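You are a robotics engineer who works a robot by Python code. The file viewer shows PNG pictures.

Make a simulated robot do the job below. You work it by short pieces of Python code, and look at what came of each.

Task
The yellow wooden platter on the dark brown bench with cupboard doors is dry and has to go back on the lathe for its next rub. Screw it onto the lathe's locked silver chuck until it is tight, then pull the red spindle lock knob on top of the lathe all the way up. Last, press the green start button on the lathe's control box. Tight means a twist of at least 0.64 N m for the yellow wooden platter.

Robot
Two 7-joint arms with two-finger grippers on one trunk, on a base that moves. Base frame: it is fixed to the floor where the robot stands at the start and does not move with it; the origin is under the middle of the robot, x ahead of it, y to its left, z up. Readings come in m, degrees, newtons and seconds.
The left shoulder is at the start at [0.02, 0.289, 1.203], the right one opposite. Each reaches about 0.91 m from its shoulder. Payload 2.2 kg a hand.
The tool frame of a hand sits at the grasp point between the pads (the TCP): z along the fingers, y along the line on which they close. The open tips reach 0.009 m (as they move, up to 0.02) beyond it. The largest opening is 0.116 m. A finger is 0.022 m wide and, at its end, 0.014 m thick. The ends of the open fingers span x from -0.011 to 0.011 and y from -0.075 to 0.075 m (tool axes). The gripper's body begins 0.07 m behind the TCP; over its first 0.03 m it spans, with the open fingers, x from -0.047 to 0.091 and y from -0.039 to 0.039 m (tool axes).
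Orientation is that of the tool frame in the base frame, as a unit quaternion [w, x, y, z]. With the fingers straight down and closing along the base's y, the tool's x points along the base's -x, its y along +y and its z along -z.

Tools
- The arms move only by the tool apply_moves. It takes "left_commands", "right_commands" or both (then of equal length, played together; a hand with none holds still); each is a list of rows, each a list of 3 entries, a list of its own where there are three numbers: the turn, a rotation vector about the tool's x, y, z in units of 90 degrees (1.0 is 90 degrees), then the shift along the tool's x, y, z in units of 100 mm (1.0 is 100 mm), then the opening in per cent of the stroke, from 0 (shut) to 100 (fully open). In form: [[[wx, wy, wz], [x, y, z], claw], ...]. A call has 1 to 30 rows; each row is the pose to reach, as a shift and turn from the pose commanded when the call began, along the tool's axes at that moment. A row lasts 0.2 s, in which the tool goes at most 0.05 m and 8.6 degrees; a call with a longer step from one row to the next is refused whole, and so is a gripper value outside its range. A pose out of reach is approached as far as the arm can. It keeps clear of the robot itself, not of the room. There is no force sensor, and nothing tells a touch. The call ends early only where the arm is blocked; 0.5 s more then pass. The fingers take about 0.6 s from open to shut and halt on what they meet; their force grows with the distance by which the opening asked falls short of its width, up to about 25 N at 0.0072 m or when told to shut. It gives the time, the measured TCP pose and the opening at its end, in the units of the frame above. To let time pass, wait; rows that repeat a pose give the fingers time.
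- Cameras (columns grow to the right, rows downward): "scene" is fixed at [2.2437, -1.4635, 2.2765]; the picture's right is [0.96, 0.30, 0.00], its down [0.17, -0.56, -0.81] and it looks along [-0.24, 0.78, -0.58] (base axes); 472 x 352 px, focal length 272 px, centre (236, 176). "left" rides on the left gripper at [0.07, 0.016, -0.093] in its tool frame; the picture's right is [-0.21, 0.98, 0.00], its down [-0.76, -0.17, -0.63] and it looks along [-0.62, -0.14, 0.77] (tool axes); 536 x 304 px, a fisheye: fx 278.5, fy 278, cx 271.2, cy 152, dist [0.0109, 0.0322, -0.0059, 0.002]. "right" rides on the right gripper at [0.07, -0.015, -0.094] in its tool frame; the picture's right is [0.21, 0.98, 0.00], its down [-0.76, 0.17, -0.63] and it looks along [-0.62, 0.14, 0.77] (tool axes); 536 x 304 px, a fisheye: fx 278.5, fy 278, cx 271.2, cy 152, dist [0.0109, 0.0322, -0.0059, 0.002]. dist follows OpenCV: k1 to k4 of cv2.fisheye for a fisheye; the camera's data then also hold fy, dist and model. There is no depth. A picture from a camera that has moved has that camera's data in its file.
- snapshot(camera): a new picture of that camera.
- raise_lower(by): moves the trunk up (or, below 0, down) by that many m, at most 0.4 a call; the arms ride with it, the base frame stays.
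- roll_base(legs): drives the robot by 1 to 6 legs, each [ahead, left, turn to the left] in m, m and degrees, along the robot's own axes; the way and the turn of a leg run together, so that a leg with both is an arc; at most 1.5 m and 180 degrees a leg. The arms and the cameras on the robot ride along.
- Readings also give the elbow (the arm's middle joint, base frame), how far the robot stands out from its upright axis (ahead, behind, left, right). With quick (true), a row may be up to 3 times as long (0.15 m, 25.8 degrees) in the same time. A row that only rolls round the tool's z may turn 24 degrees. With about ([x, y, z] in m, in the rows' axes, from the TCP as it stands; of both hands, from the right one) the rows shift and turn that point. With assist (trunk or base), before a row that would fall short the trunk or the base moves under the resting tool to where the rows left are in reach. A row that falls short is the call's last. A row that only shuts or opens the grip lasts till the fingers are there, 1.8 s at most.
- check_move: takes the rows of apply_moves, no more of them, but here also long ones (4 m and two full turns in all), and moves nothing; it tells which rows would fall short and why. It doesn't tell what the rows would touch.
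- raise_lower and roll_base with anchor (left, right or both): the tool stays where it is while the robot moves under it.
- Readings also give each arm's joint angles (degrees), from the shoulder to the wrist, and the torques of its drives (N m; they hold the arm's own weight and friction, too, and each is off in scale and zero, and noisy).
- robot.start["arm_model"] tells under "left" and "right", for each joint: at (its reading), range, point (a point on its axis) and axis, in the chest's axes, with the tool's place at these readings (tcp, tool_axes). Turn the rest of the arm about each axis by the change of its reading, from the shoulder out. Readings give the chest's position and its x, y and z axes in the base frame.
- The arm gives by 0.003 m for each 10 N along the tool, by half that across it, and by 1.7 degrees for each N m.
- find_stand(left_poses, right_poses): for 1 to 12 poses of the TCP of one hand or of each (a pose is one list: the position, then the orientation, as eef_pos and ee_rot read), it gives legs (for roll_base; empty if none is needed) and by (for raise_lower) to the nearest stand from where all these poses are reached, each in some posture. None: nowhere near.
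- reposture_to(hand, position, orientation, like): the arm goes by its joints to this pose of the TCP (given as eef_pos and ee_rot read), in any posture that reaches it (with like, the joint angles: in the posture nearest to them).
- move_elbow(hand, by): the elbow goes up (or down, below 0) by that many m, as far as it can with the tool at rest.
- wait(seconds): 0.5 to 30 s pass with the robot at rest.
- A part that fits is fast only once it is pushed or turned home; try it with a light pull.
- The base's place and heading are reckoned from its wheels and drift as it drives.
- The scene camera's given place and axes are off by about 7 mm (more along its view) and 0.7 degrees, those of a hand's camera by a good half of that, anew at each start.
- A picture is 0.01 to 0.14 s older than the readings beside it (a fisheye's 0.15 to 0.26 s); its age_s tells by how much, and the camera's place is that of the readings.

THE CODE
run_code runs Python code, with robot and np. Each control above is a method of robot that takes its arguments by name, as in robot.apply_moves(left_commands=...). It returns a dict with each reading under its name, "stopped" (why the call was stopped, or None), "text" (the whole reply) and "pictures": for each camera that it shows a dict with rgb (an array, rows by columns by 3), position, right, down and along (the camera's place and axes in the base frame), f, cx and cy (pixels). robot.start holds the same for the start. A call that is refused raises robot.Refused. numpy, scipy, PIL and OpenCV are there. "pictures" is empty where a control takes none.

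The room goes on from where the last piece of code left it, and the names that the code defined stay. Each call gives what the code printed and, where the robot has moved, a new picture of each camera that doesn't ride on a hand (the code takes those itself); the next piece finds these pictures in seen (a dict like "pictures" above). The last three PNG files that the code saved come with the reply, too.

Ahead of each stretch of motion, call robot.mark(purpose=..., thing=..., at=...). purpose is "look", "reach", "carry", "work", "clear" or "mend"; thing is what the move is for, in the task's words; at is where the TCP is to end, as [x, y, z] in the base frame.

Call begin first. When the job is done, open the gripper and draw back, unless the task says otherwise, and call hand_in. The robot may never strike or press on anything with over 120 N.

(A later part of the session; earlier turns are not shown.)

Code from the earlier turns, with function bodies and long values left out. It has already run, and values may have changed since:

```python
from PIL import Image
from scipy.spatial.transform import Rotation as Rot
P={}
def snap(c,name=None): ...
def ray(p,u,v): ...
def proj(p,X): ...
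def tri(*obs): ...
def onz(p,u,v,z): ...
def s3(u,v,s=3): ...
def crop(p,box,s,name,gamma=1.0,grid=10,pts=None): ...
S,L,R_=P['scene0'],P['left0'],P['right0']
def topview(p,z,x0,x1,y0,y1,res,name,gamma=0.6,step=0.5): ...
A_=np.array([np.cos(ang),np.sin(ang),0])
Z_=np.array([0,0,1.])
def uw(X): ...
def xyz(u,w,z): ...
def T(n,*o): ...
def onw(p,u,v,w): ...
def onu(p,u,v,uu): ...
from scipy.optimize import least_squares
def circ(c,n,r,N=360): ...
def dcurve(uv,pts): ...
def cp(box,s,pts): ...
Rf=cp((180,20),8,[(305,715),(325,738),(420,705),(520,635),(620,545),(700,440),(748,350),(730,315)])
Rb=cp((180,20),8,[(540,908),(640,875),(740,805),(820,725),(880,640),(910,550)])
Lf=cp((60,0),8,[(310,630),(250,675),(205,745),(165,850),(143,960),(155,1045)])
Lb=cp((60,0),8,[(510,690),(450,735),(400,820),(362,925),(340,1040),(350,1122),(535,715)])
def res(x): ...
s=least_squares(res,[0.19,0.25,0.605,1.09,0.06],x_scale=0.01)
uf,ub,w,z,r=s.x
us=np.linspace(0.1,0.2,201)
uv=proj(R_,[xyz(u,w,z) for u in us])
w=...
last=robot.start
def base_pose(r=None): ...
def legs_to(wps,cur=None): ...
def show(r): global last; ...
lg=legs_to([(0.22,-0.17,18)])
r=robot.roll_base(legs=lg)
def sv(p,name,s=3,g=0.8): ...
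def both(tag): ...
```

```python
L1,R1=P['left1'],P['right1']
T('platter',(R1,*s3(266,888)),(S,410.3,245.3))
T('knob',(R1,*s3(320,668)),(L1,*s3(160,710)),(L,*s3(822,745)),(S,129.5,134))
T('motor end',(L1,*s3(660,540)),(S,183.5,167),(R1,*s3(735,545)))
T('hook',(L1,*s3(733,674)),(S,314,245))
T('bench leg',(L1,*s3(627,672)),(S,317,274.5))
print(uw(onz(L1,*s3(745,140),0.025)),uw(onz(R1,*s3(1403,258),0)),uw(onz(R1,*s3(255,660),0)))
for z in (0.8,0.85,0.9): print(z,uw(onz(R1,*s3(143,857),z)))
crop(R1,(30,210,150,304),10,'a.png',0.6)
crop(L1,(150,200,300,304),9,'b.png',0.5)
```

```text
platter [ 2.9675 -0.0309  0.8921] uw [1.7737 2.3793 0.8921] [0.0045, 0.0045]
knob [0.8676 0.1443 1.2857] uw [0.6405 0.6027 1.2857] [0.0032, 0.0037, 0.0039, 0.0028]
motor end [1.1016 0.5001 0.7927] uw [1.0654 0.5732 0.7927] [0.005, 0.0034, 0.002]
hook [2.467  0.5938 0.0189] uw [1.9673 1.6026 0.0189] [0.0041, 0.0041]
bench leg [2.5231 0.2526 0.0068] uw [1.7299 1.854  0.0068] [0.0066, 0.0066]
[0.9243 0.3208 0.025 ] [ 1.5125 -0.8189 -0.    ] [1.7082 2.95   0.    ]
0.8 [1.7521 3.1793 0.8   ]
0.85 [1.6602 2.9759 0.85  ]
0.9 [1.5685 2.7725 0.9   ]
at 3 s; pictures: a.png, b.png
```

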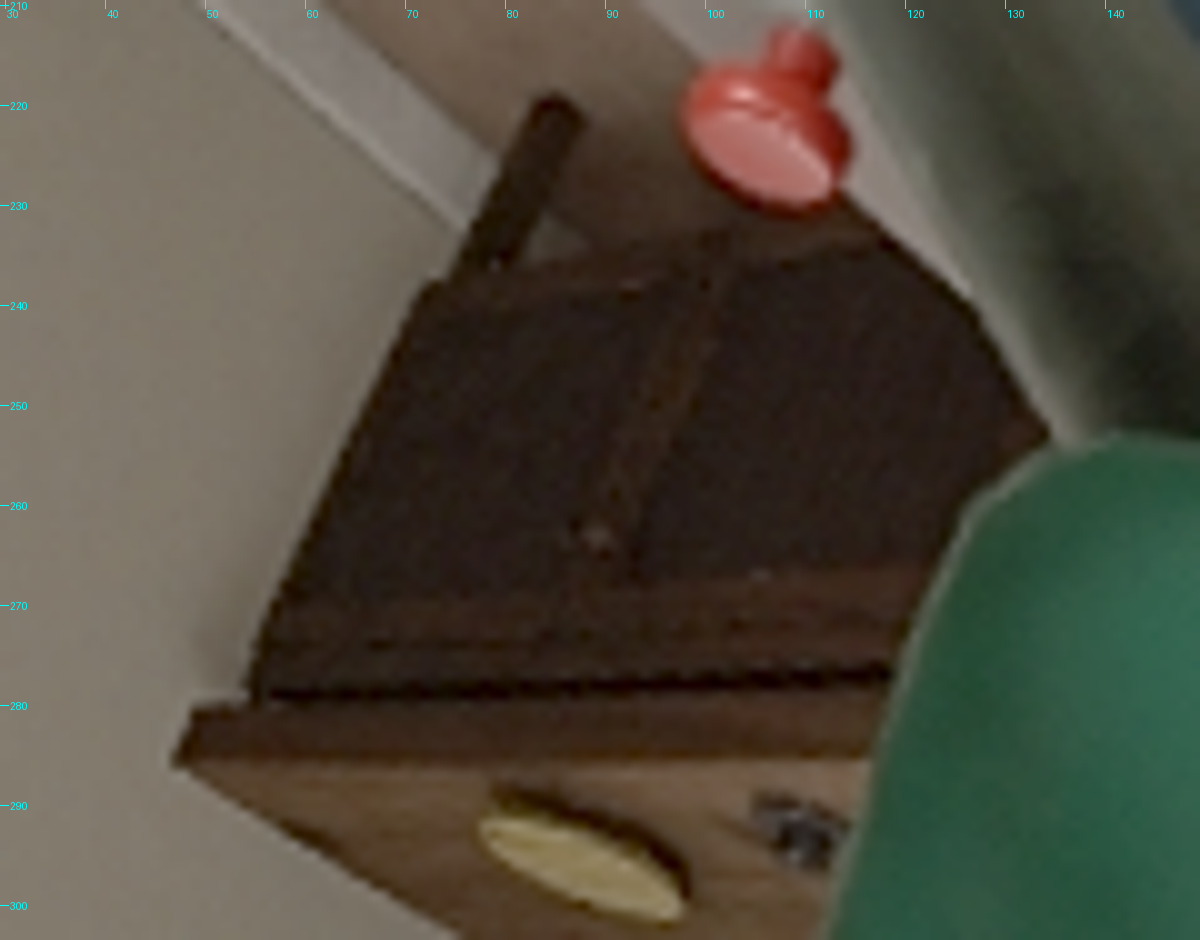

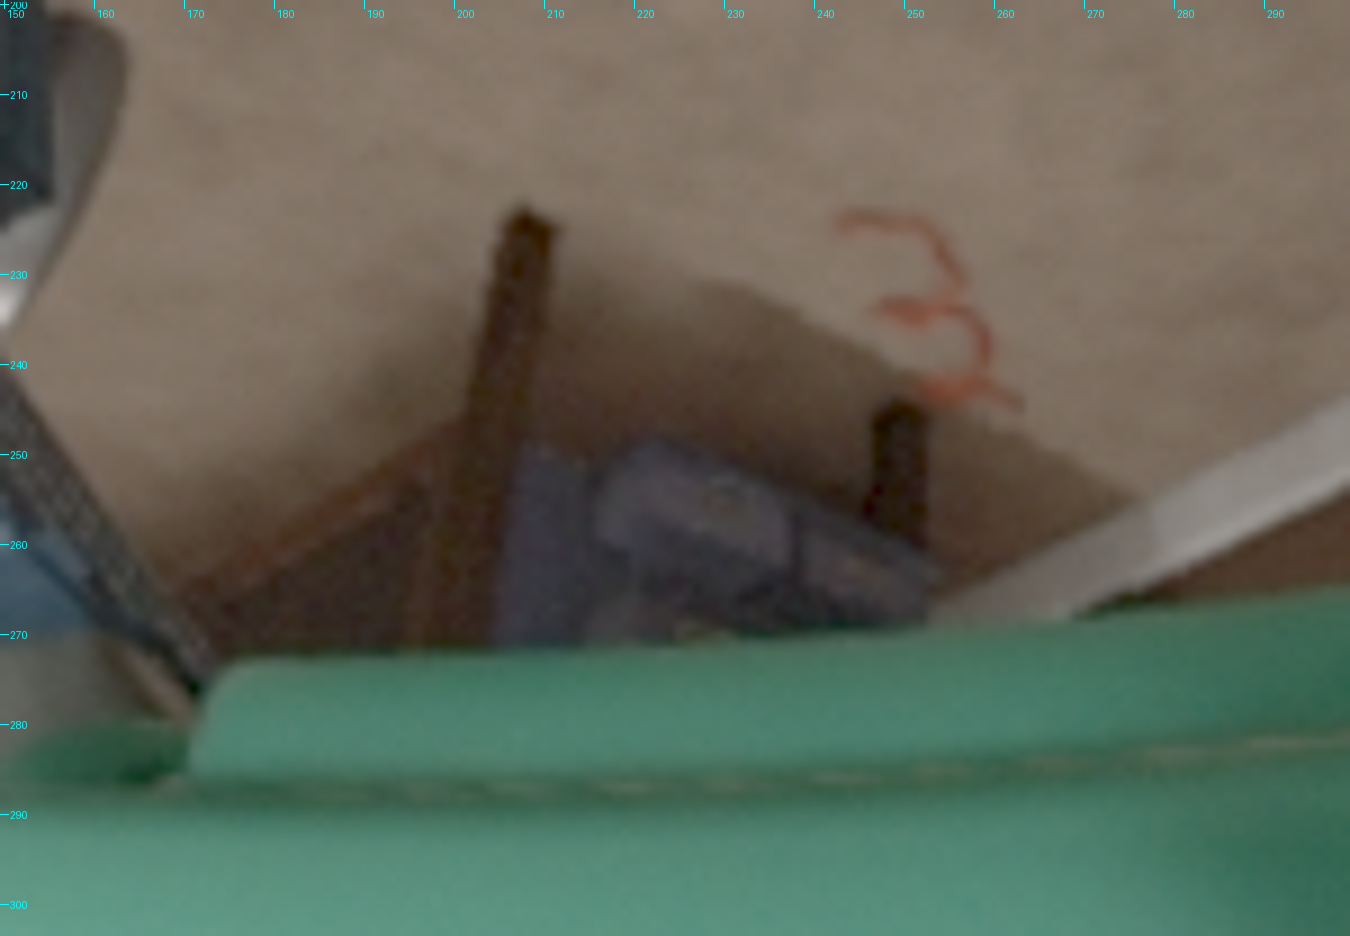

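```python
lg=legs_to([(0.55,-0.25,35),(1.30,-0.20,50),(1.62,0.15,52.7),(1.62,0.78,52.7)]); print(lg)
r=robot.roll_base(legs=lg); show(r)
both('2')
```

```text
[[0.2747, 0.2322, 16.1], [0.7491, 0.0838, 15.0], [0.3282, -0.3424, 2.7], [-0.0, -0.63, 0.0]]
t 14.3 stopped None base uw [1.5575 0.7988] 49.3 chest z 1.2027
left [2.0618 0.5996 1.4683] gap 0.1144 q [153.6, 6.9, 33.8, 45.6, -21.5, -113.5, 19.9] elbow [1.78   0.494  1.5181]
right [1.9875 0.9897 1.4374] gap 0.1146 q [161.2, 9.1, 39.5, 66.1, -19.5, -103.8, 31.6] elbow [1.6945 1.1349 1.5415]
at 14 s; pictures: scene, l.png, r.png
```

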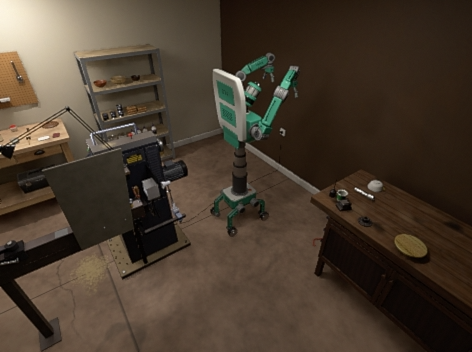

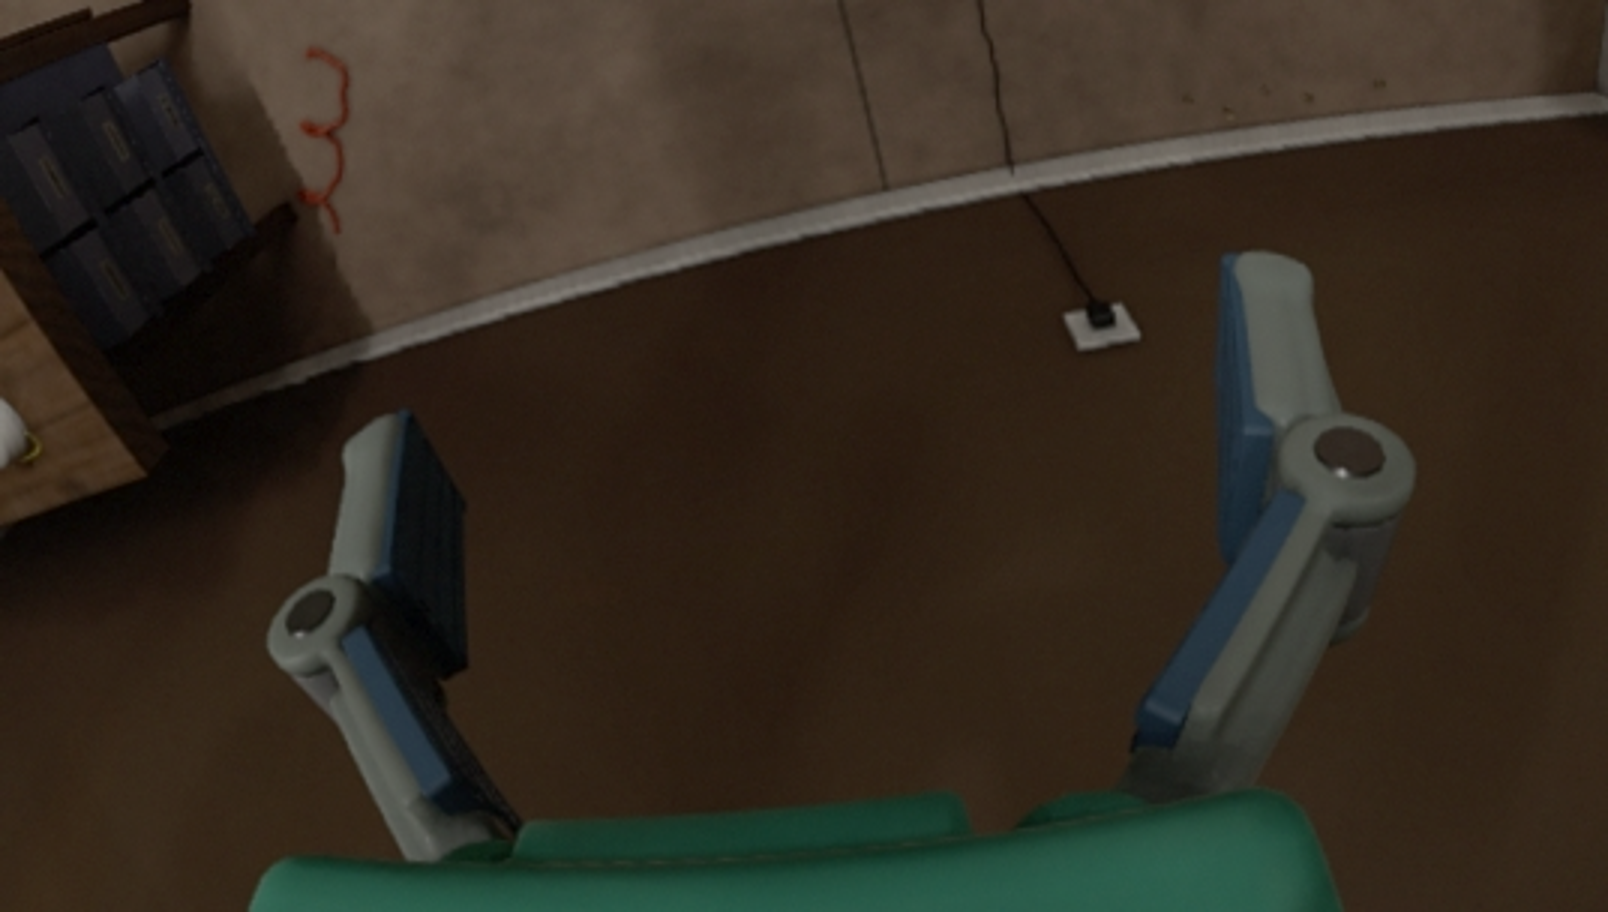

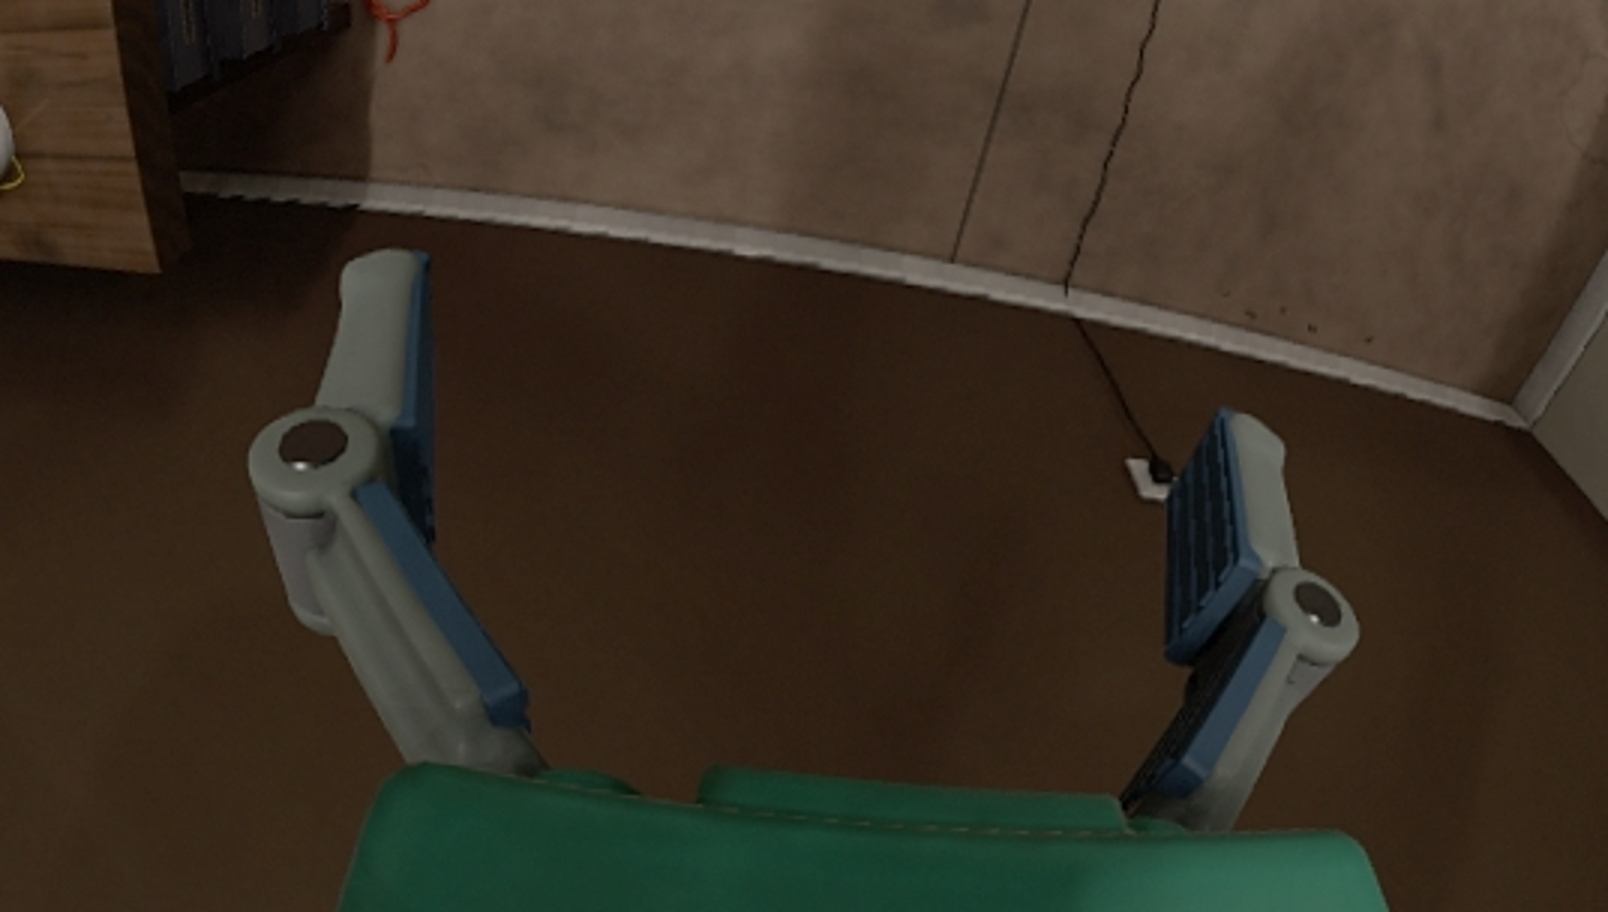

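```python
b=base_pose()
pts=[last['left_eef_pos'],last['right_eef_pos'],last['left_elbow'],last['right_elbow'],[b[0],b[1],0],[b[0],b[1],0.5]]
crop(P['scene2'],(180,40,320,250),7,'s.png',0.6,pts=proj(S,pts))
AM=robot.start['arm_model']
def fk(h,q,full=False):
    m=AM[h]; dq=np.radians(np.array(q)-m['at']); Rm=np.eye(3); t=np.zeros(3); pts=[];axs=[]
    for i in range(7):
        p=np.array(m['point'][i]); ax=np.array(m['axis'][i]); ax=ax/np.linalg.norm(ax)
        pts.append(Rm@p+t); axs.append(Rm@ax)
        Ri=Rot.from_rotvec(ax*dq[i]).as_matrix()
        t=t+Rm@(p-Ri@p); Rm=Rm@Ri
    tcp=Rm@np.array(m['tcp'])+t; Rt=Rm@np.array(m['tool_axes']).T
    return (tcp,Rt,np.array(pts),np.array(axs)) if full else (tcp,Rt)
def chest(r=None):
    r=r or last; return np.array(r['chest position']),np.array(r['chest axes']).T
def tool(h,r=None):
    r=r or last; q=r[h+'_ee_rot']; return np.array(r[h+'_eef_pos']),Rot.from_quat([q[1],q[2],q[3],q[0]]).as_matrix()
for h in('left','right'):
    c,Rc=chest(); p,Rt=fk(h,last[h+'_joint angles']); print(c+Rc@p-tool(h)[0], Rot.from_matrix((Rc@Rt).T@tool(h)[1]).as_rotvec(degrees=True))
    p,Rt,pts,axs=fk(h,np.zeros(7),True); print(p.round(3)); print(Rt.round(2)); print(pts.round(3)); print(axs.round(2))
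for (u,v) in [(232,232.5),(264.5,217),(216,213)]: print(uw(onz(S,u,v,0.04)))
```

```text
[-0.00280987 -0.00403902  0.00304564] [-0.04293535  0.158034    0.20821622]
[ 0.019  0.289 -0.907]
[[-1. -0.  0.]
 [-0.  1.  0.]
 [-0.  0. -1.]]
[[ 0.016  0.216  0.001]
 [ 0.016  0.288  0.001]
 [ 0.016  0.288 -0.108]
 [-0.014  0.289 -0.363]
 [ 0.017  0.288 -0.47 ]
 [ 0.018  0.289 -0.699]
 [ 0.018  0.289 -0.754]]
[[ 0. -1. -0.]
 [ 1.  0.  0.]
 [-0. -0.  1.]
 [-0.  1.  0.]
 [-0. -0.  1.]
 [ 0. -1. -0.]
 [-0. -0.  1.]]
[-0.00210587 -0.00290038  0.00303066] [-0.12440855  0.15536062  0.02396585]
[ 0.019 -0.289 -0.907]
[[-1. -0.  0.]
 [-0.  1. -0.]
 [-0. -0. -1.]]
[[ 0.016 -0.216  0.001]
 [ 0.016 -0.289  0.001]
 [ 0.016 -0.289 -0.108]
 [-0.014 -0.289 -0.363]
 [ 0.017 -0.289 -0.47 ]
 [ 0.018 -0.289 -0.699]
 [ 0.018 -0.289 -0.754]]
[[ 0. -1. -0.]
 [-1. -0. -0.]
 [ 0.  0. -1.]
 [-0.  1.  0.]
 [ 0. -0. -1.]
 [ 0. -1.  0.]
 [ 0. -0. -1.]]
[1.3506 0.9776 0.04  ]
[1.7945 1.0005 0.04  ]
[1.3715 0.6166 0.04  ]
at 14 s; pictures: s.png
```

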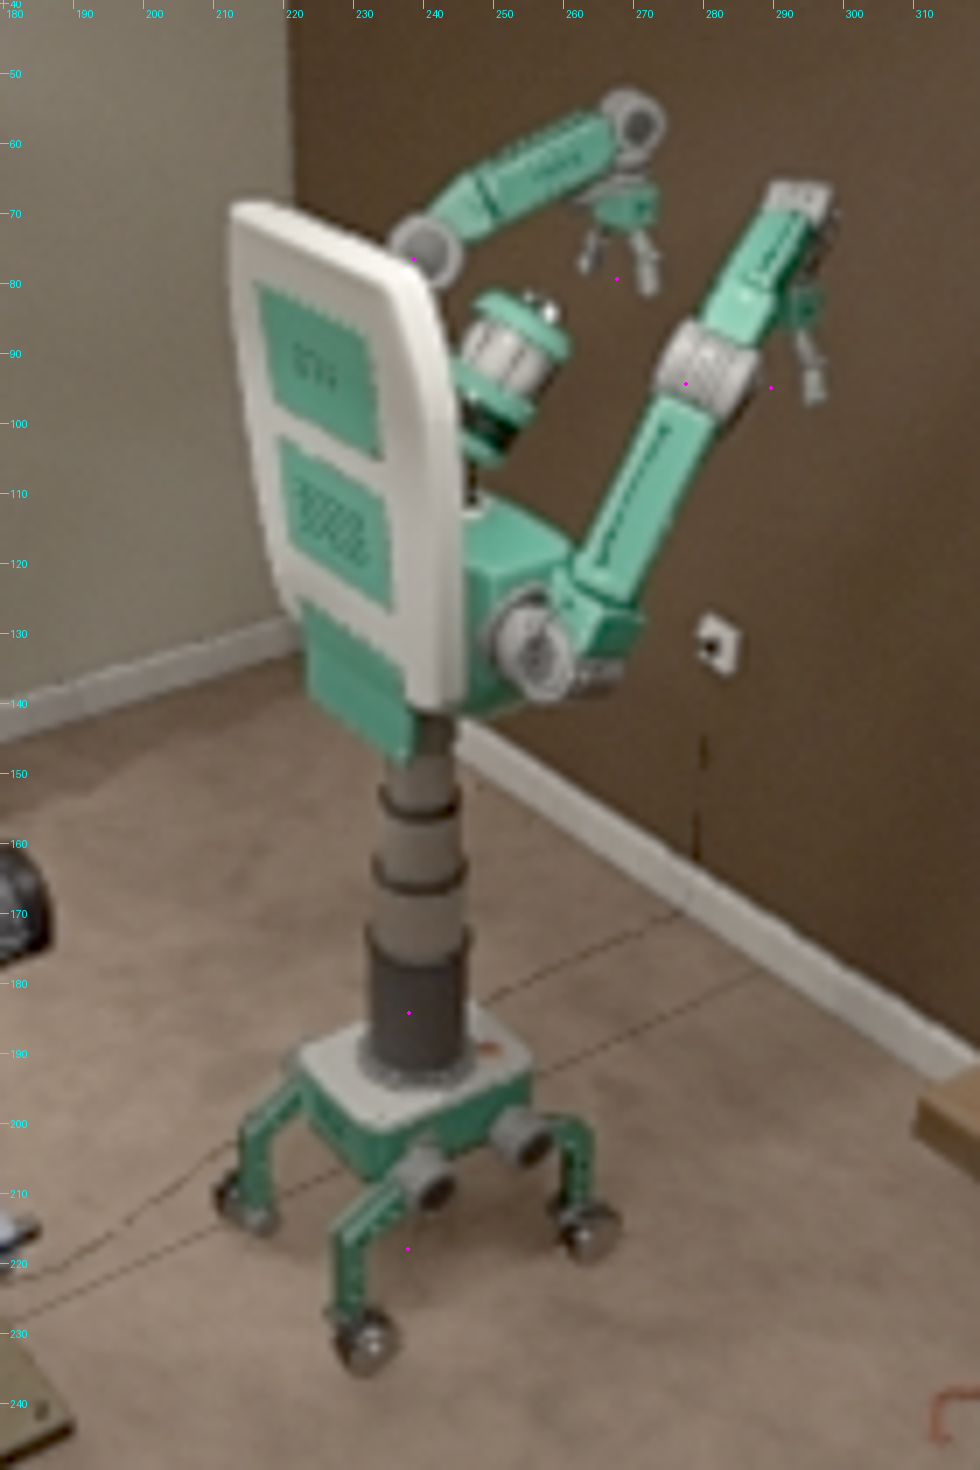

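```python
lg=legs_to([(1.10,1.55,52.7),(1.03,2.17,52.7)]); print(lg)
r=robot.roll_base(legs=lg); show(r)
both('3')
```

```text
[[-0.4351, -0.7645, 3.4], [-0.07, -0.62, 0.0]]
t 22.5 stopped None base uw [1.0338 2.115 ] 52.9 chest z 1.2016
left [1.5257 1.8902 1.4691] gap 0.1144 q [153.6, 6.7, 33.8, 45.5, -21.5, -113.6, 19.9] elbow [1.2378 1.8028 1.5158]
right [1.4755 2.2856 1.4372] gap 0.1146 q [161.3, 9.4, 39.4, 66.3, -19.5, -103.7, 31.6] elbow [1.1942 2.4436 1.5404]
at 23 s; pictures: scene, l.png, r.png
```

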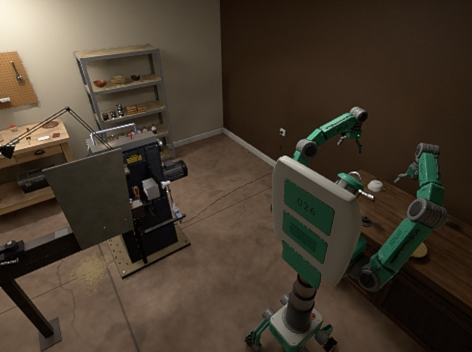

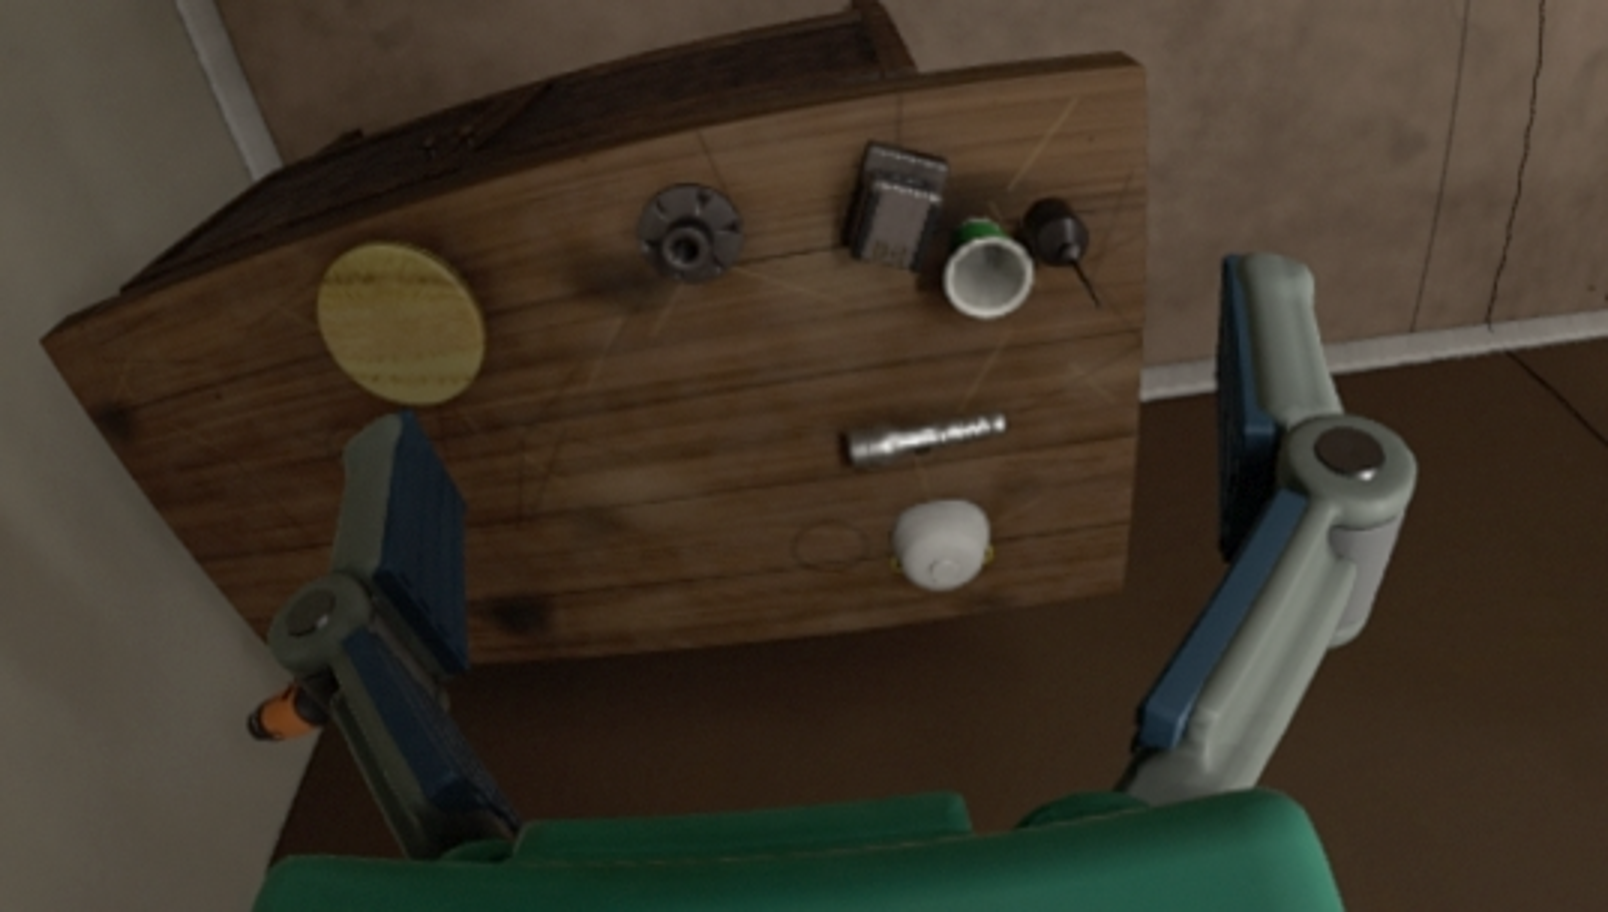

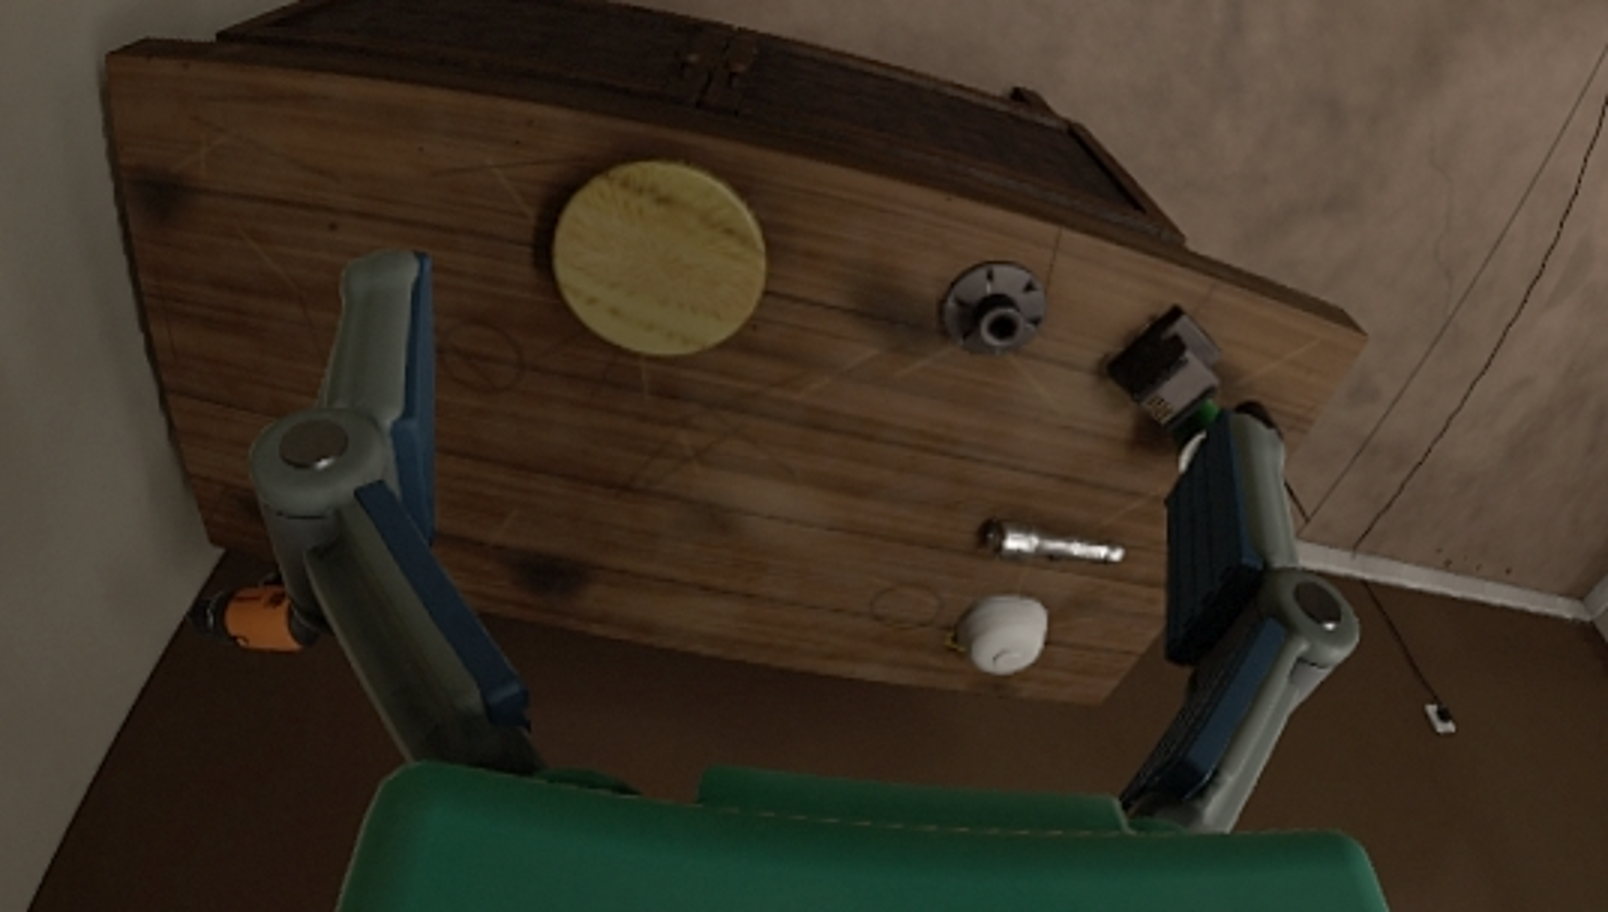

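```python
L3,R3=P['left3'],P['right3']
crop(R3,(170,35,270,130),12,'a.png',0.55); crop(L3,(90,60,180,145),12,'b.png',0.55)
T('corner near left',(L3,*s3(1145,66)),(R3,*s3(1368,336)))
T('corner near right',(L3,*s3(41,341)),(R3,*s3(104,56)))
T('corner far left',(L3,*s3(1124,588)),(R3,*s3(1100,705)))
T('ring',(L3,*s3(830,545)),(R3,*s3(906,604)))
T('spot',(L3,*s3(517,613)),(R3,*s3(548,574)))
```

```text
corner near left [2.2938 0.3347 0.8416] uw [1.6563 1.6218 0.8416] [0.0013, 0.0013]
corner near right [ 3.3405 -0.5125  0.8346] uw [1.6166 2.9678 0.8346] [0.0022, 0.0022]
corner far left [2.7253 0.8735 0.8385] uw [2.3463 1.6386 0.8385] [0.0014, 0.0014]
ring [2.9147 0.5059 0.8396] uw [2.1687 2.012  0.8396] [0.0004, 0.0004]
spot [3.3001 0.2658 0.8441] uw [2.2113 2.4641 0.8441] [0.0004, 0.0004]
at 23 s; pictures: a.png, b.png
```

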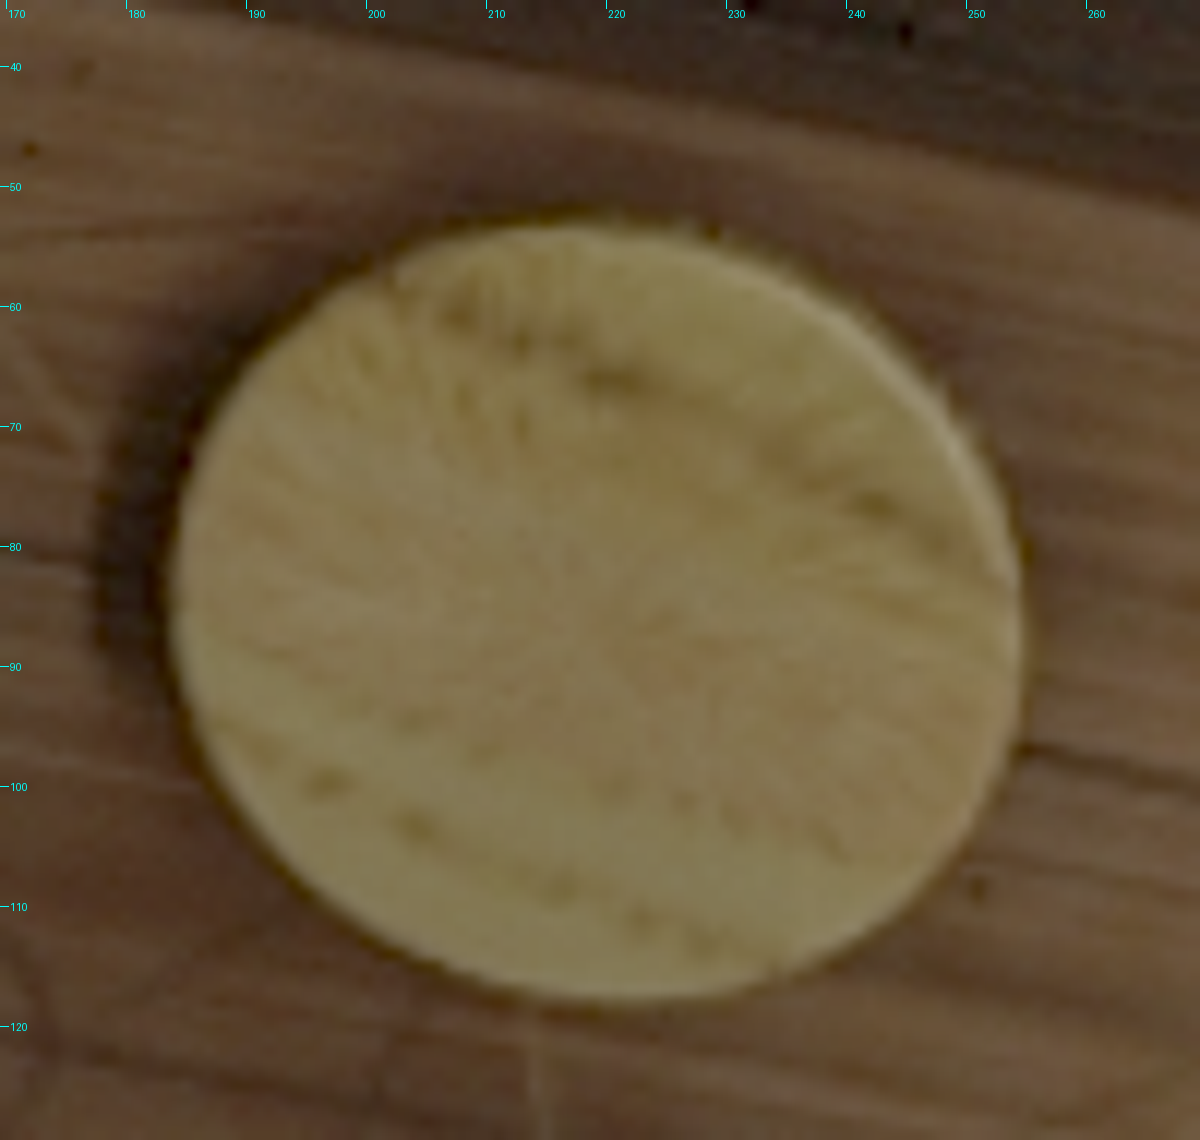

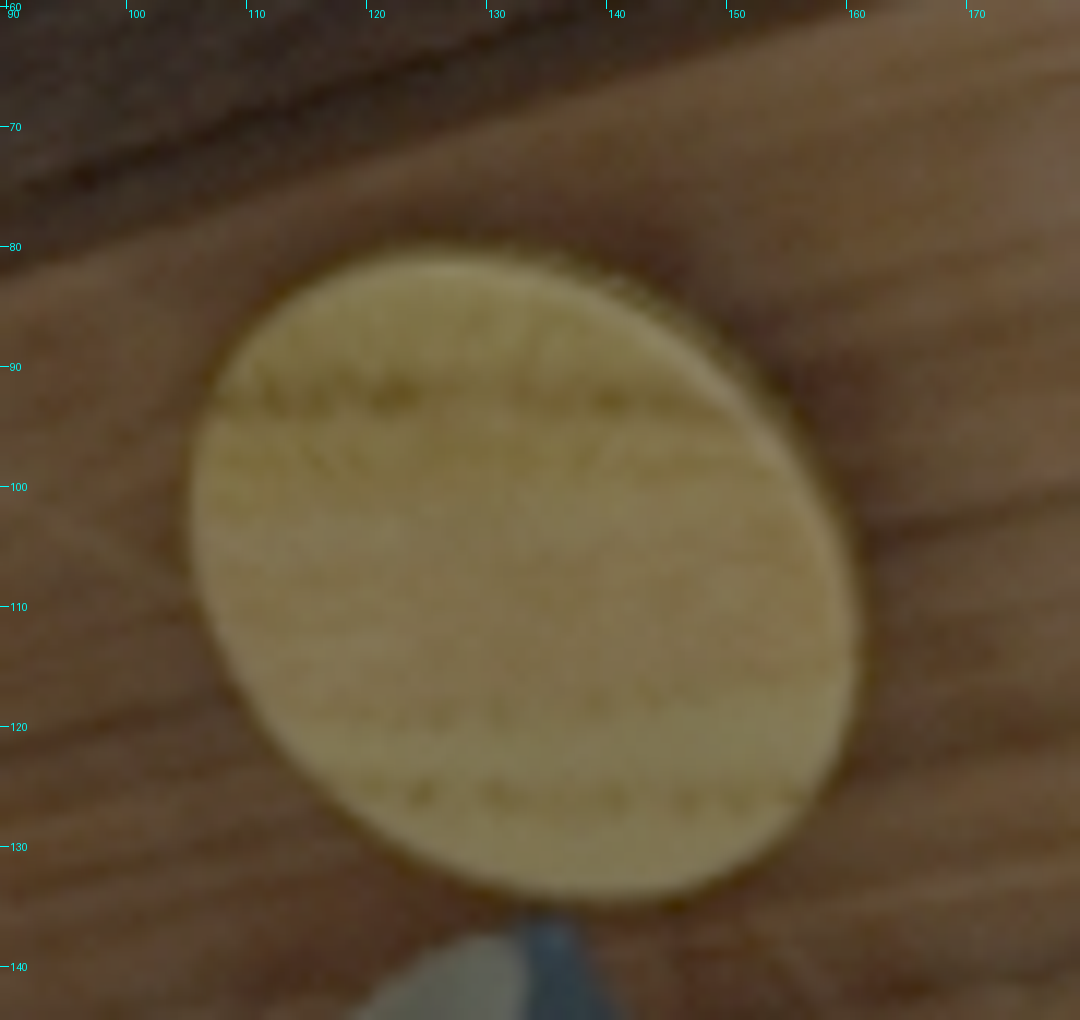

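```python
from scipy.ndimage import map_coordinates, gaussian_filter
def edge_pts(p,uv,chan,half=3.0,sign=None,step=1):
    # refine points of a closed curve along its normal to the strongest gradient
    t=np.roll(uv,-1,0)-np.roll(uv,1,0); n=np.stack([t[:,1],-t[:,0]],1); n/=np.linalg.norm(n,axis=1)[:,None]
    c=uv.mean(0); n*=np.sign(((uv-c)*n).sum(1))[:,None]
    ss=np.arange(-half,half+.01,0.1); out=[];st=[]
    for q,nn in zip(uv[::step],n[::step]):
        xy=q+np.outer(ss,nn); v=map_coordinates(chan,[xy[:,1],xy[:,0]],order=3,mode='nearest'); g=np.gradient(v)*10
        g=np.abs(g) if sign is None else g*sign
        i=g.argmax(); out.append(xy[i]); st.append(g[i])
    return np.array(out),np.array(st)
def G(p): return p['rgb'][...,1].astype(float)
x=np.array([1.77,2.375,0.89,0.095])
pR=cp((170,35),12,[(172,600),(250,370),(560,222),(830,295),(1022,600),(930,880),(630,1000),(280,860)]);pL=cp((90,60),12,[(190,520),(260,330),(440,258),(700,350),(858,640),(800,820),(600,903),(300,760)])
f=lambda x:np.concatenate([dcurve(proj(R3,circ(xyz(*x[:3]),Z_,x[3])),pR),dcurve(proj(L3,circ(xyz(*x[:3]),Z_,x[3])),pL)])
x=least_squares(f,x,x_scale=0.01).x; print(x)
for it in range(2):
    pR,_=edge_pts(R3,proj(R3,circ(xyz(*x[:3]),Z_,x[3],60)),G(R3),2,-1); pL,_=edge_pts(L3,proj(L3,circ(xyz(*x[:3]),Z_,x[3],60)),G(L3),2,-1)
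    s=least_squares(f,x,x_scale=0.01,loss='soft_l1',f_scale=0.2); x=s.x; print(x.round(4),s.fun.std())
PL=x.copy()
for a,b in [((616,380),(395,395)),((870,503),(610,400)),((415,828),(422,795)),((562,888),(617,797)),((460,315),(268,395))]:
    T('grain',(R3,*cp((170,35),12,[a])[0]),(L3,*cp((90,60),12,[b])[0]))
for (u,v) in [(180,35.7),(220,41.3),(260,50)]: print('edge',uw(onz(R3,u,v,0.84)))
```

```text
[1.73866745 2.36406166 0.88859625 0.09375218]
[1.7381 2.3638 0.89   0.0928] 0.2515080910803353
[1.7381 2.3638 0.89   0.0928] 0.2516262190732691
grain [ 2.8985 -0.0996  0.8924] uw [1.6772 2.366  0.8924] [0.0007, 0.0007]
grain [ 2.8649 -0.0515  0.8919] uw [1.6951 2.3102 0.8919] [0.0008, 0.0008]
grain [ 2.9748 -0.0422  0.927 ] uw [1.7691 2.3919 0.927 ] [0.0005, 0.0005]
grain [ 2.9704 -0.      0.8926] uw [1.8    2.3629 0.8926] [0.0004, 0.0004]
grain [ 2.9185 -0.1282  0.8952] uw [1.6666 2.3993 0.8952] [0.0, 0.0]
edge [1.631  2.4889 0.84  ]
edge [1.6301 2.3829 0.84  ]
edge [1.6342 2.2782 0.84  ]
at 23 s; pictures: none, as the robot has not moved
```

```python
def in_tool(p,h,u,v,xx,r=None):
    pos,Rt=tool(h,r); o,d=ray(p,u,v); o=Rt.T@(o-pos); d=Rt.T@d
    return (o+d*(xx-o[0])/d[0]).round(4)
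for n,(u,v) in dict(tipin=(430,255),tipout=(345,270),padend=(415,420),knuck=(313,443),knuckout=(249,462),neck=(320,400),root=(420,760),tipin2=(1222,410),tipout2=(1280,440),padend2=(1258,565),knuck2=(1317,603),knuckout2=(1358,625)).items():
    print(n,in_tool(R3,'right',*s3(u,v),0.011))
from scipy.spatial.transform import Slerp
def rows_for(h,poses,grips,r=None):
    p0,R0=tool(h,r) if (r is not None or h not in CMD) else CMD[h]
    out=[]
    for (p,Rm),g in zip(poses,np.broadcast_to(grips,len(poses))):
        out.append([(Rot.from_matrix(R0.T@Rm).as_rotvec()/(np.pi/2)).tolist(),(R0.T@(p-p0)/0.1).tolist(),float(g)])
    return out
CMD={}
def frame(y,z):
    z=z/np.linalg.norm(z); y=y-z*(y@z); y/=np.linalg.norm(y); return np.stack([np.cross(y,z),y,z],1)
for sgn in(-1,1):
    rr=robot.check_move(right_commands=rows_for('right',[(xyz(1.56,2.364,0.881),frame(sgn*Z_,A_)),(xyz(1.67,2.364,0.881),frame(sgn*Z_,A_))],50))
    print({k:v for k,v in rr.items()})
```

```text
tipin [ 0.011  -0.0598  0.0113]
tipout [ 0.011  -0.0702  0.0037]
padend [ 0.011  -0.047  -0.0258]
knuck [ 0.011  -0.0567 -0.0324]
knuckout [ 0.011  -0.0624 -0.037 ]
neck [ 0.011  -0.0594 -0.0252]
root [ 0.011  -0.033  -0.0652]
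tipin2 [0.011  0.0673 0.0095]
tipout2 [0.011  0.0774 0.0043]
padend2 [ 0.011   0.0568 -0.0276]
knuck2 [ 0.011   0.0644 -0.0333]
knuckout2 [ 0.011   0.0704 -0.0365]
{'stopped': None, 'text': 'every row is in reach', 'every row is in reach': '', 'pictures': {}}
{'stopped': None, 'text': 'every row is in reach', 'every row is in reach': '', 'pictures': {}}
at 23 s; pictures: scene
```

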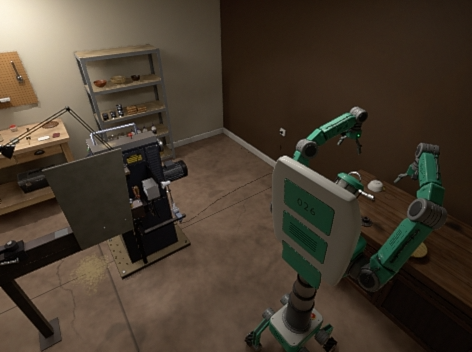

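```python
def rotm(ax,a):
    K=np.array([[0,-ax[2],ax[1]],[ax[2],0,-ax[0]],[-ax[1],ax[0],0]]); return np.eye(3)+np.sin(a)*K+(1-np.cos(a))*K@K
_M={h:(np.array(AM[h]['at']),np.array(AM[h]['point']),np.array(AM[h]['axis'])/np.linalg.norm(AM[h]['axis'],axis=1)[:,None],np.array(AM[h]['tcp']),Rot.from_matrix(np.array(AM[h]['tool_axes']).T).as_matrix(),np.array(AM[h]['range'])) for h in AM}
def fk(h,q,full=False):
    at,PP,AX,tc,Rt0,_=_M[h]; dq=np.radians(np.array(q)-at); Rm=np.eye(3); t=np.zeros(3); pts=np.zeros((7,3));axs=np.zeros((7,3))
    for i in range(7):
        pts[i]=Rm@PP[i]+t; axs[i]=Rm@AX[i]; Ri=rotm(AX[i],dq[i]); t=t+Rm@(PP[i]-Ri@PP[i]); Rm=Rm@Ri
    return (Rm@tc+t,Rm@Rt0,pts,axs) if full else (Rm@tc+t,Rm@Rt0)
def rvec(Rm):
    v=np.array([Rm[2,1]-Rm[1,2],Rm[0,2]-Rm[2,0],Rm[1,0]-Rm[0,1]])/2; s=np.linalg.norm(v); a=np.arctan2(s,(np.trace(Rm)-1)/2)
    return v*(a/s if s>1e-9 else 1)
def ik(h,p,Rm,q0,it=30,margin=4):
    rg=_M[h][5]; lo=rg[:,0]+margin; hi=rg[:,1]-margin; q=np.clip(np.array(q0,float),lo,hi)
    for _ in range(it):
        t,Rt,pts,axs=fk(h,q,True); e=np.concatenate([p-t,0.3*rvec(Rm@Rt.T)])
        if np.linalg.norm(e)<2e-4: return q,True
        J=np.concatenate([np.cross(axs,t-pts).T,0.3*axs.T]); free=np.ones(7,bool)
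        for k in range(3):
            Jf=J*free; dq=np.degrees(Jf.T@np.linalg.solve(Jf@Jf.T+1e-4*np.eye(6),e))
            bad=free&(((q<=lo+1e-6)&(dq<0))|((q>=hi-1e-6)&(dq>0)))
            if not bad.any(): break
            free&=~bad
        dq*=min(1,20/max(np.abs(dq).max(),1e-9)); q=np.clip(q+dq,lo,hi)
    return q,False
def stance(u,w,hd,z): return xyz(u,w,z),rotm(Z_,np.radians(hd))
def seg_d(a,b,c,d,n=8):
    Pp=a+np.outer(np.linspace(0,1,n),b-a); cd=d-c; t=np.clip((Pp-c)@cd/max(cd@cd,1e-9),0,1); return np.linalg.norm(Pp-(c+np.outer(t,cd)),axis=1).min()
LAMP=[(xyz(-0.125,0.53,1.37),xyz(-0.10,0.54,1.41),0.065),(xyz(-0.11,0.53,1.42),xyz(0.28,0.70,1.61),0.02)]
def clear(h,q,c,Rc):
    t,Rt,pts,_=fk(h,q,True); W=pts@Rc.T+c; t=Rc@t+c; Rt=Rc@Rt
    segs=[(W[1],W[3],0.055),(W[3],W[5],0.055),(W[5],t-0.07*Rt[:,2],0.05),(t-0.09*Rt[:,2],t-0.09*Rt[:,2]+0.07*Rt[:,0],0.035)]
    dl=min(seg_d(a,b,cc,d)-r-r2 for a,b,r in segs for cc,d,r2 in LAMP)
    body=[(c+Rc@np.array([0.0,-0.12,0.0]),c+Rc@np.array([0.0,0.12,0.0]),0.13),(c+Rc@np.array([0,0,-0.8]),c+Rc@np.array([0.02,0,0.35]),0.09)]
    db=min(seg_d(a,b,cc,d)-r-r2 for a,b,r in segs[1:] for cc,d,r2 in body)
    return dl,db
C0=xyz(0.125,0.5746,1.105); RG=0.068
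def gpose(th,sgn,C=C0,a=A_,rg=RG):
    b=np.cross(a,Z_); t=np.radians(th); e=-b*np.cos(t)+Z_*np.sin(t)
    return C+rg*e, frame(sgn*a,-e)
import time
def sweep(st,sgn,q0,h='right',step=10):
    c,Rc=stance(*st); res={}
    p,Rm=gpose(0,sgn); q,ok=ik(h,Rc.T@(p-c),Rc.T@Rm,q0,60)
    if not ok or min(clear(h,q,c,Rc))<0.03: return None
    res[0]=q
    for d in(1,-1):
        qq=q
        for th in range(d*step,d*181,d*step):
            p,Rm=gpose(th,sgn); q2,ok=ik(h,Rc.T@(p-c),Rc.T@Rm,qq,12)
            if not ok or min(clear(h,q2,c,Rc))<0.03 or np.abs(q2-qq).max()>30: break
            res[th]=qq=q2
    return res
t0=time.time(); out=[]
seeds=[[20,30,60,100,0,-30,0],[0,60,100,100,0,30,0],[20,20,-90,100,0,0,0],[60,50,90,90,-60,-60,0],[30,20,130,90,0,0,0]]
for (u,w) in [(-0.45,0.3),(-0.45,0.1),(-0.3,0.15),(-0.3,0.0),(-0.15,-0.05),(0,-0.1),(0.1,-0.15)]:
  for hd in (-37,-10,20,50):
    for z in (1.0,1.2,1.33):
      for sgn in(1,-1):
        best=None
        for sd in seeds[:4]:
            r_=sweep((u,w,hd,z),sgn,sd,step=15)
            if r_ and (best is None or max(r_)-min(r_)>best[0]): best=(max(r_)-min(r_),min(r_),max(r_),(u,w,hd,z),sgn,r_[0].round().tolist())
        if best: out.append(best)
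  if time.time()-t0>100: print('cut',u,w); break
out.sort(key=lambda x:-x[0])
for o in out[:40]: print(o)
print(time.time()-t0)
```

```text
(165, -75, 90, (0.1, -0.15, -10, 1.2), 1, [56.0, 37.0, 114.0, 117.0, -25.0, 98.0, -104.0])
(150, -135, 15, (-0.3, 0.0, 50, 1.0), -1, [157.0, 6.0, 6.0, 114.0, -95.0, -96.0, -44.0])
(150, -60, 90, (0.1, -0.15, 20, 1.33), 1, [102.0, -18.0, -26.0, 132.0, 57.0, 77.0, 38.0])
(135, -75, 60, (-0.15, -0.05, 50, 1.33), -1, [111.0, 6.0, -5.0, 129.0, -100.0, -90.0, 18.0])
(135, -45, 90, (0.1, -0.15, -10, 1.33), -1, [21.0, 20.0, 143.0, 107.0, -53.0, 72.0, 69.0])
(120, -75, 45, (-0.15, -0.05, 50, 1.33), 1, [106.0, -19.0, -20.0, 129.0, 90.0, 64.0, 20.0])
(120, -45, 75, (0.1, -0.15, -10, 1.0), -1, [144.0, 25.0, 42.0, 117.0, -141.0, -86.0, -59.0])
(120, -30, 90, (0.1, -0.15, -10, 1.2), -1, [121.0, 18.0, 33.0, 117.0, -155.0, -98.0, -38.0])
(105, -90, 15, (-0.3, 0.0, 50, 1.2), -1, [131.0, 5.0, 5.0, 114.0, -95.0, -96.0, -17.0])
(105, -30, 75, (-0.15, -0.05, -10, 1.33), 1, [51.0, -5.0, 106.0, 71.0, -43.0, 97.0, -93.0])
(105, -30, 75, (-0.15, -0.05, -10, 1.33), -1, [29.0, -19.0, 139.0, 71.0, -79.0, 73.0, 74.0])
(105, -45, 60, (0, -0.1, -10, 1.33), 1, [54.0, 21.0, 98.0, 98.0, -33.0, 103.0, -89.0])
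(105, -60, 45, (0, -0.1, 20, 1.33), 1, [110.0, 13.0, 12.0, 125.0, 51.0, 111.0, 1.0])
(105, -60, 45, (0, -0.1, 20, 1.33), -1, [110.0, 13.0, 12.0, 125.0, -129.0, -111.0, 1.0])
(105, -60, 45, (0.1, -0.15, -37, 1.0), 1, [71.0, -5.0, 131.0, 89.0, -18.0, 80.0, -130.0])
(105, -60, 45, (0.1, -0.15, -37, 1.0), -1, [62.0, -14.0, 143.0, 89.0, -28.0, 75.0, 38.0])
(105, -45, 60, (0.1, -0.15, -37, 1.2), 1, [76.0, 8.0, 91.0, 89.0, -13.0, 82.0, -89.0])
(105, -45, 60, (0.1, -0.15, -37, 1.2), -1, [41.0, -9.0, 136.0, 89.0, -43.0, 61.0, 52.0])
(105, -30, 75, (0.1, -0.15, -10, 1.0), 1, [131.0, 35.0, 58.0, 117.0, 30.0, 95.0, -72.0])
(105, -45, 60, (0.1, -0.15, -10, 1.33), 1, [62.0, 38.0, 87.0, 107.0, -25.0, 100.0, -78.0])
(105, -60, 45, (0.1, -0.15, 20, 1.33), -1, [112.0, 23.0, -2.0, 132.0, -142.0, -111.0, 8.0])
(90, -45, 45, (-0.45, 0.1, 50, 1.0), -1, [137.0, -16.0, -2.0, 76.0, -75.0, -89.0, -61.0])
(90, -60, 30, (-0.45, 0.1, 50, 1.2), -1, [118.0, -16.0, -2.0, 77.0, -76.0, -90.0, -41.0])
(90, -90, 0, (-0.3, 0.0, 20, 1.0), 1, [68.0, -7.0, 143.0, 79.0, 119.0, -107.0, 44.0])
(90, -90, 0, (-0.3, 0.0, 20, 1.0), -1, [68.0, -7.0, 143.0, 79.0, 119.0, -107.0, -136.0])
(90, -90, 0, (-0.3, 0.0, 50, 1.2), 1, [128.0, 18.0, 16.0, 114.0, 76.0, 110.0, -20.0])
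(90, -60, 30, (-0.3, 0.0, 50, 1.33), -1, [111.0, 4.0, 5.0, 104.0, -96.0, -96.0, -7.0])
(90, -75, 15, (-0.15, -0.05, -10, 1.0), 1, [66.0, -19.0, 138.0, 81.0, 130.0, -96.0, 45.0])
(90, -75, 15, (-0.15, -0.05, -10, 1.0), -1, [66.0, -19.0, 138.0, 81.0, -50.0, 96.0, 45.0])
(90, -90, 0, (-0.15, -0.05, 20, 1.2), 1, [34.0, 14.0, 143.0, 113.0, 116.0, -106.0, 50.0])
(90, -90, 0, (-0.15, -0.05, 20, 1.2), -1, [34.0, 15.0, 142.0, 113.0, 117.0, -107.0, -129.0])
(90, -60, 30, (0, -0.1, -37, 1.0), 1, [71.0, -19.0, 128.0, 81.0, -27.0, 85.0, -128.0])
(90, -60, 30, (0, -0.1, -37, 1.0), -1, [71.0, -19.0, 128.0, 81.0, -27.0, 85.0, 52.0])
(90, -90, 0, (0, -0.1, -10, 1.0), 1, [68.0, 9.0, 133.0, 108.0, 151.0, -106.0, 46.0])
(90, -90, 0, (0, -0.1, -10, 1.0), -1, [60.0, 0.0, 143.0, 108.0, 140.0, -99.0, -145.0])
(90, -45, 45, (0, -0.1, -10, 1.33), -1, [20.0, 1.0, 142.0, 98.0, -67.0, 71.0, 65.0])
(90, -45, 45, (0, -0.1, 20, 1.0), 1, [164.0, 32.0, 23.0, 136.0, 55.0, 104.0, -50.0])
(90, -45, 45, (0, -0.1, 20, 1.0), -1, [165.0, 28.0, 21.0, 136.0, -123.0, -101.0, -48.0])
(90, -30, 60, (0.1, -0.15, -37, 1.33), 1, [67.0, 5.0, 84.0, 79.0, -24.0, 78.0, -78.0])
(75, -45, 30, (-0.45, 0.1, 50, 1.0), 1, [134.0, 2.0, 22.0, 76.0, 81.0, 109.0, -60.0])
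14.93297791481018
at 23 s; pictures: none, as the robot has not moved
```

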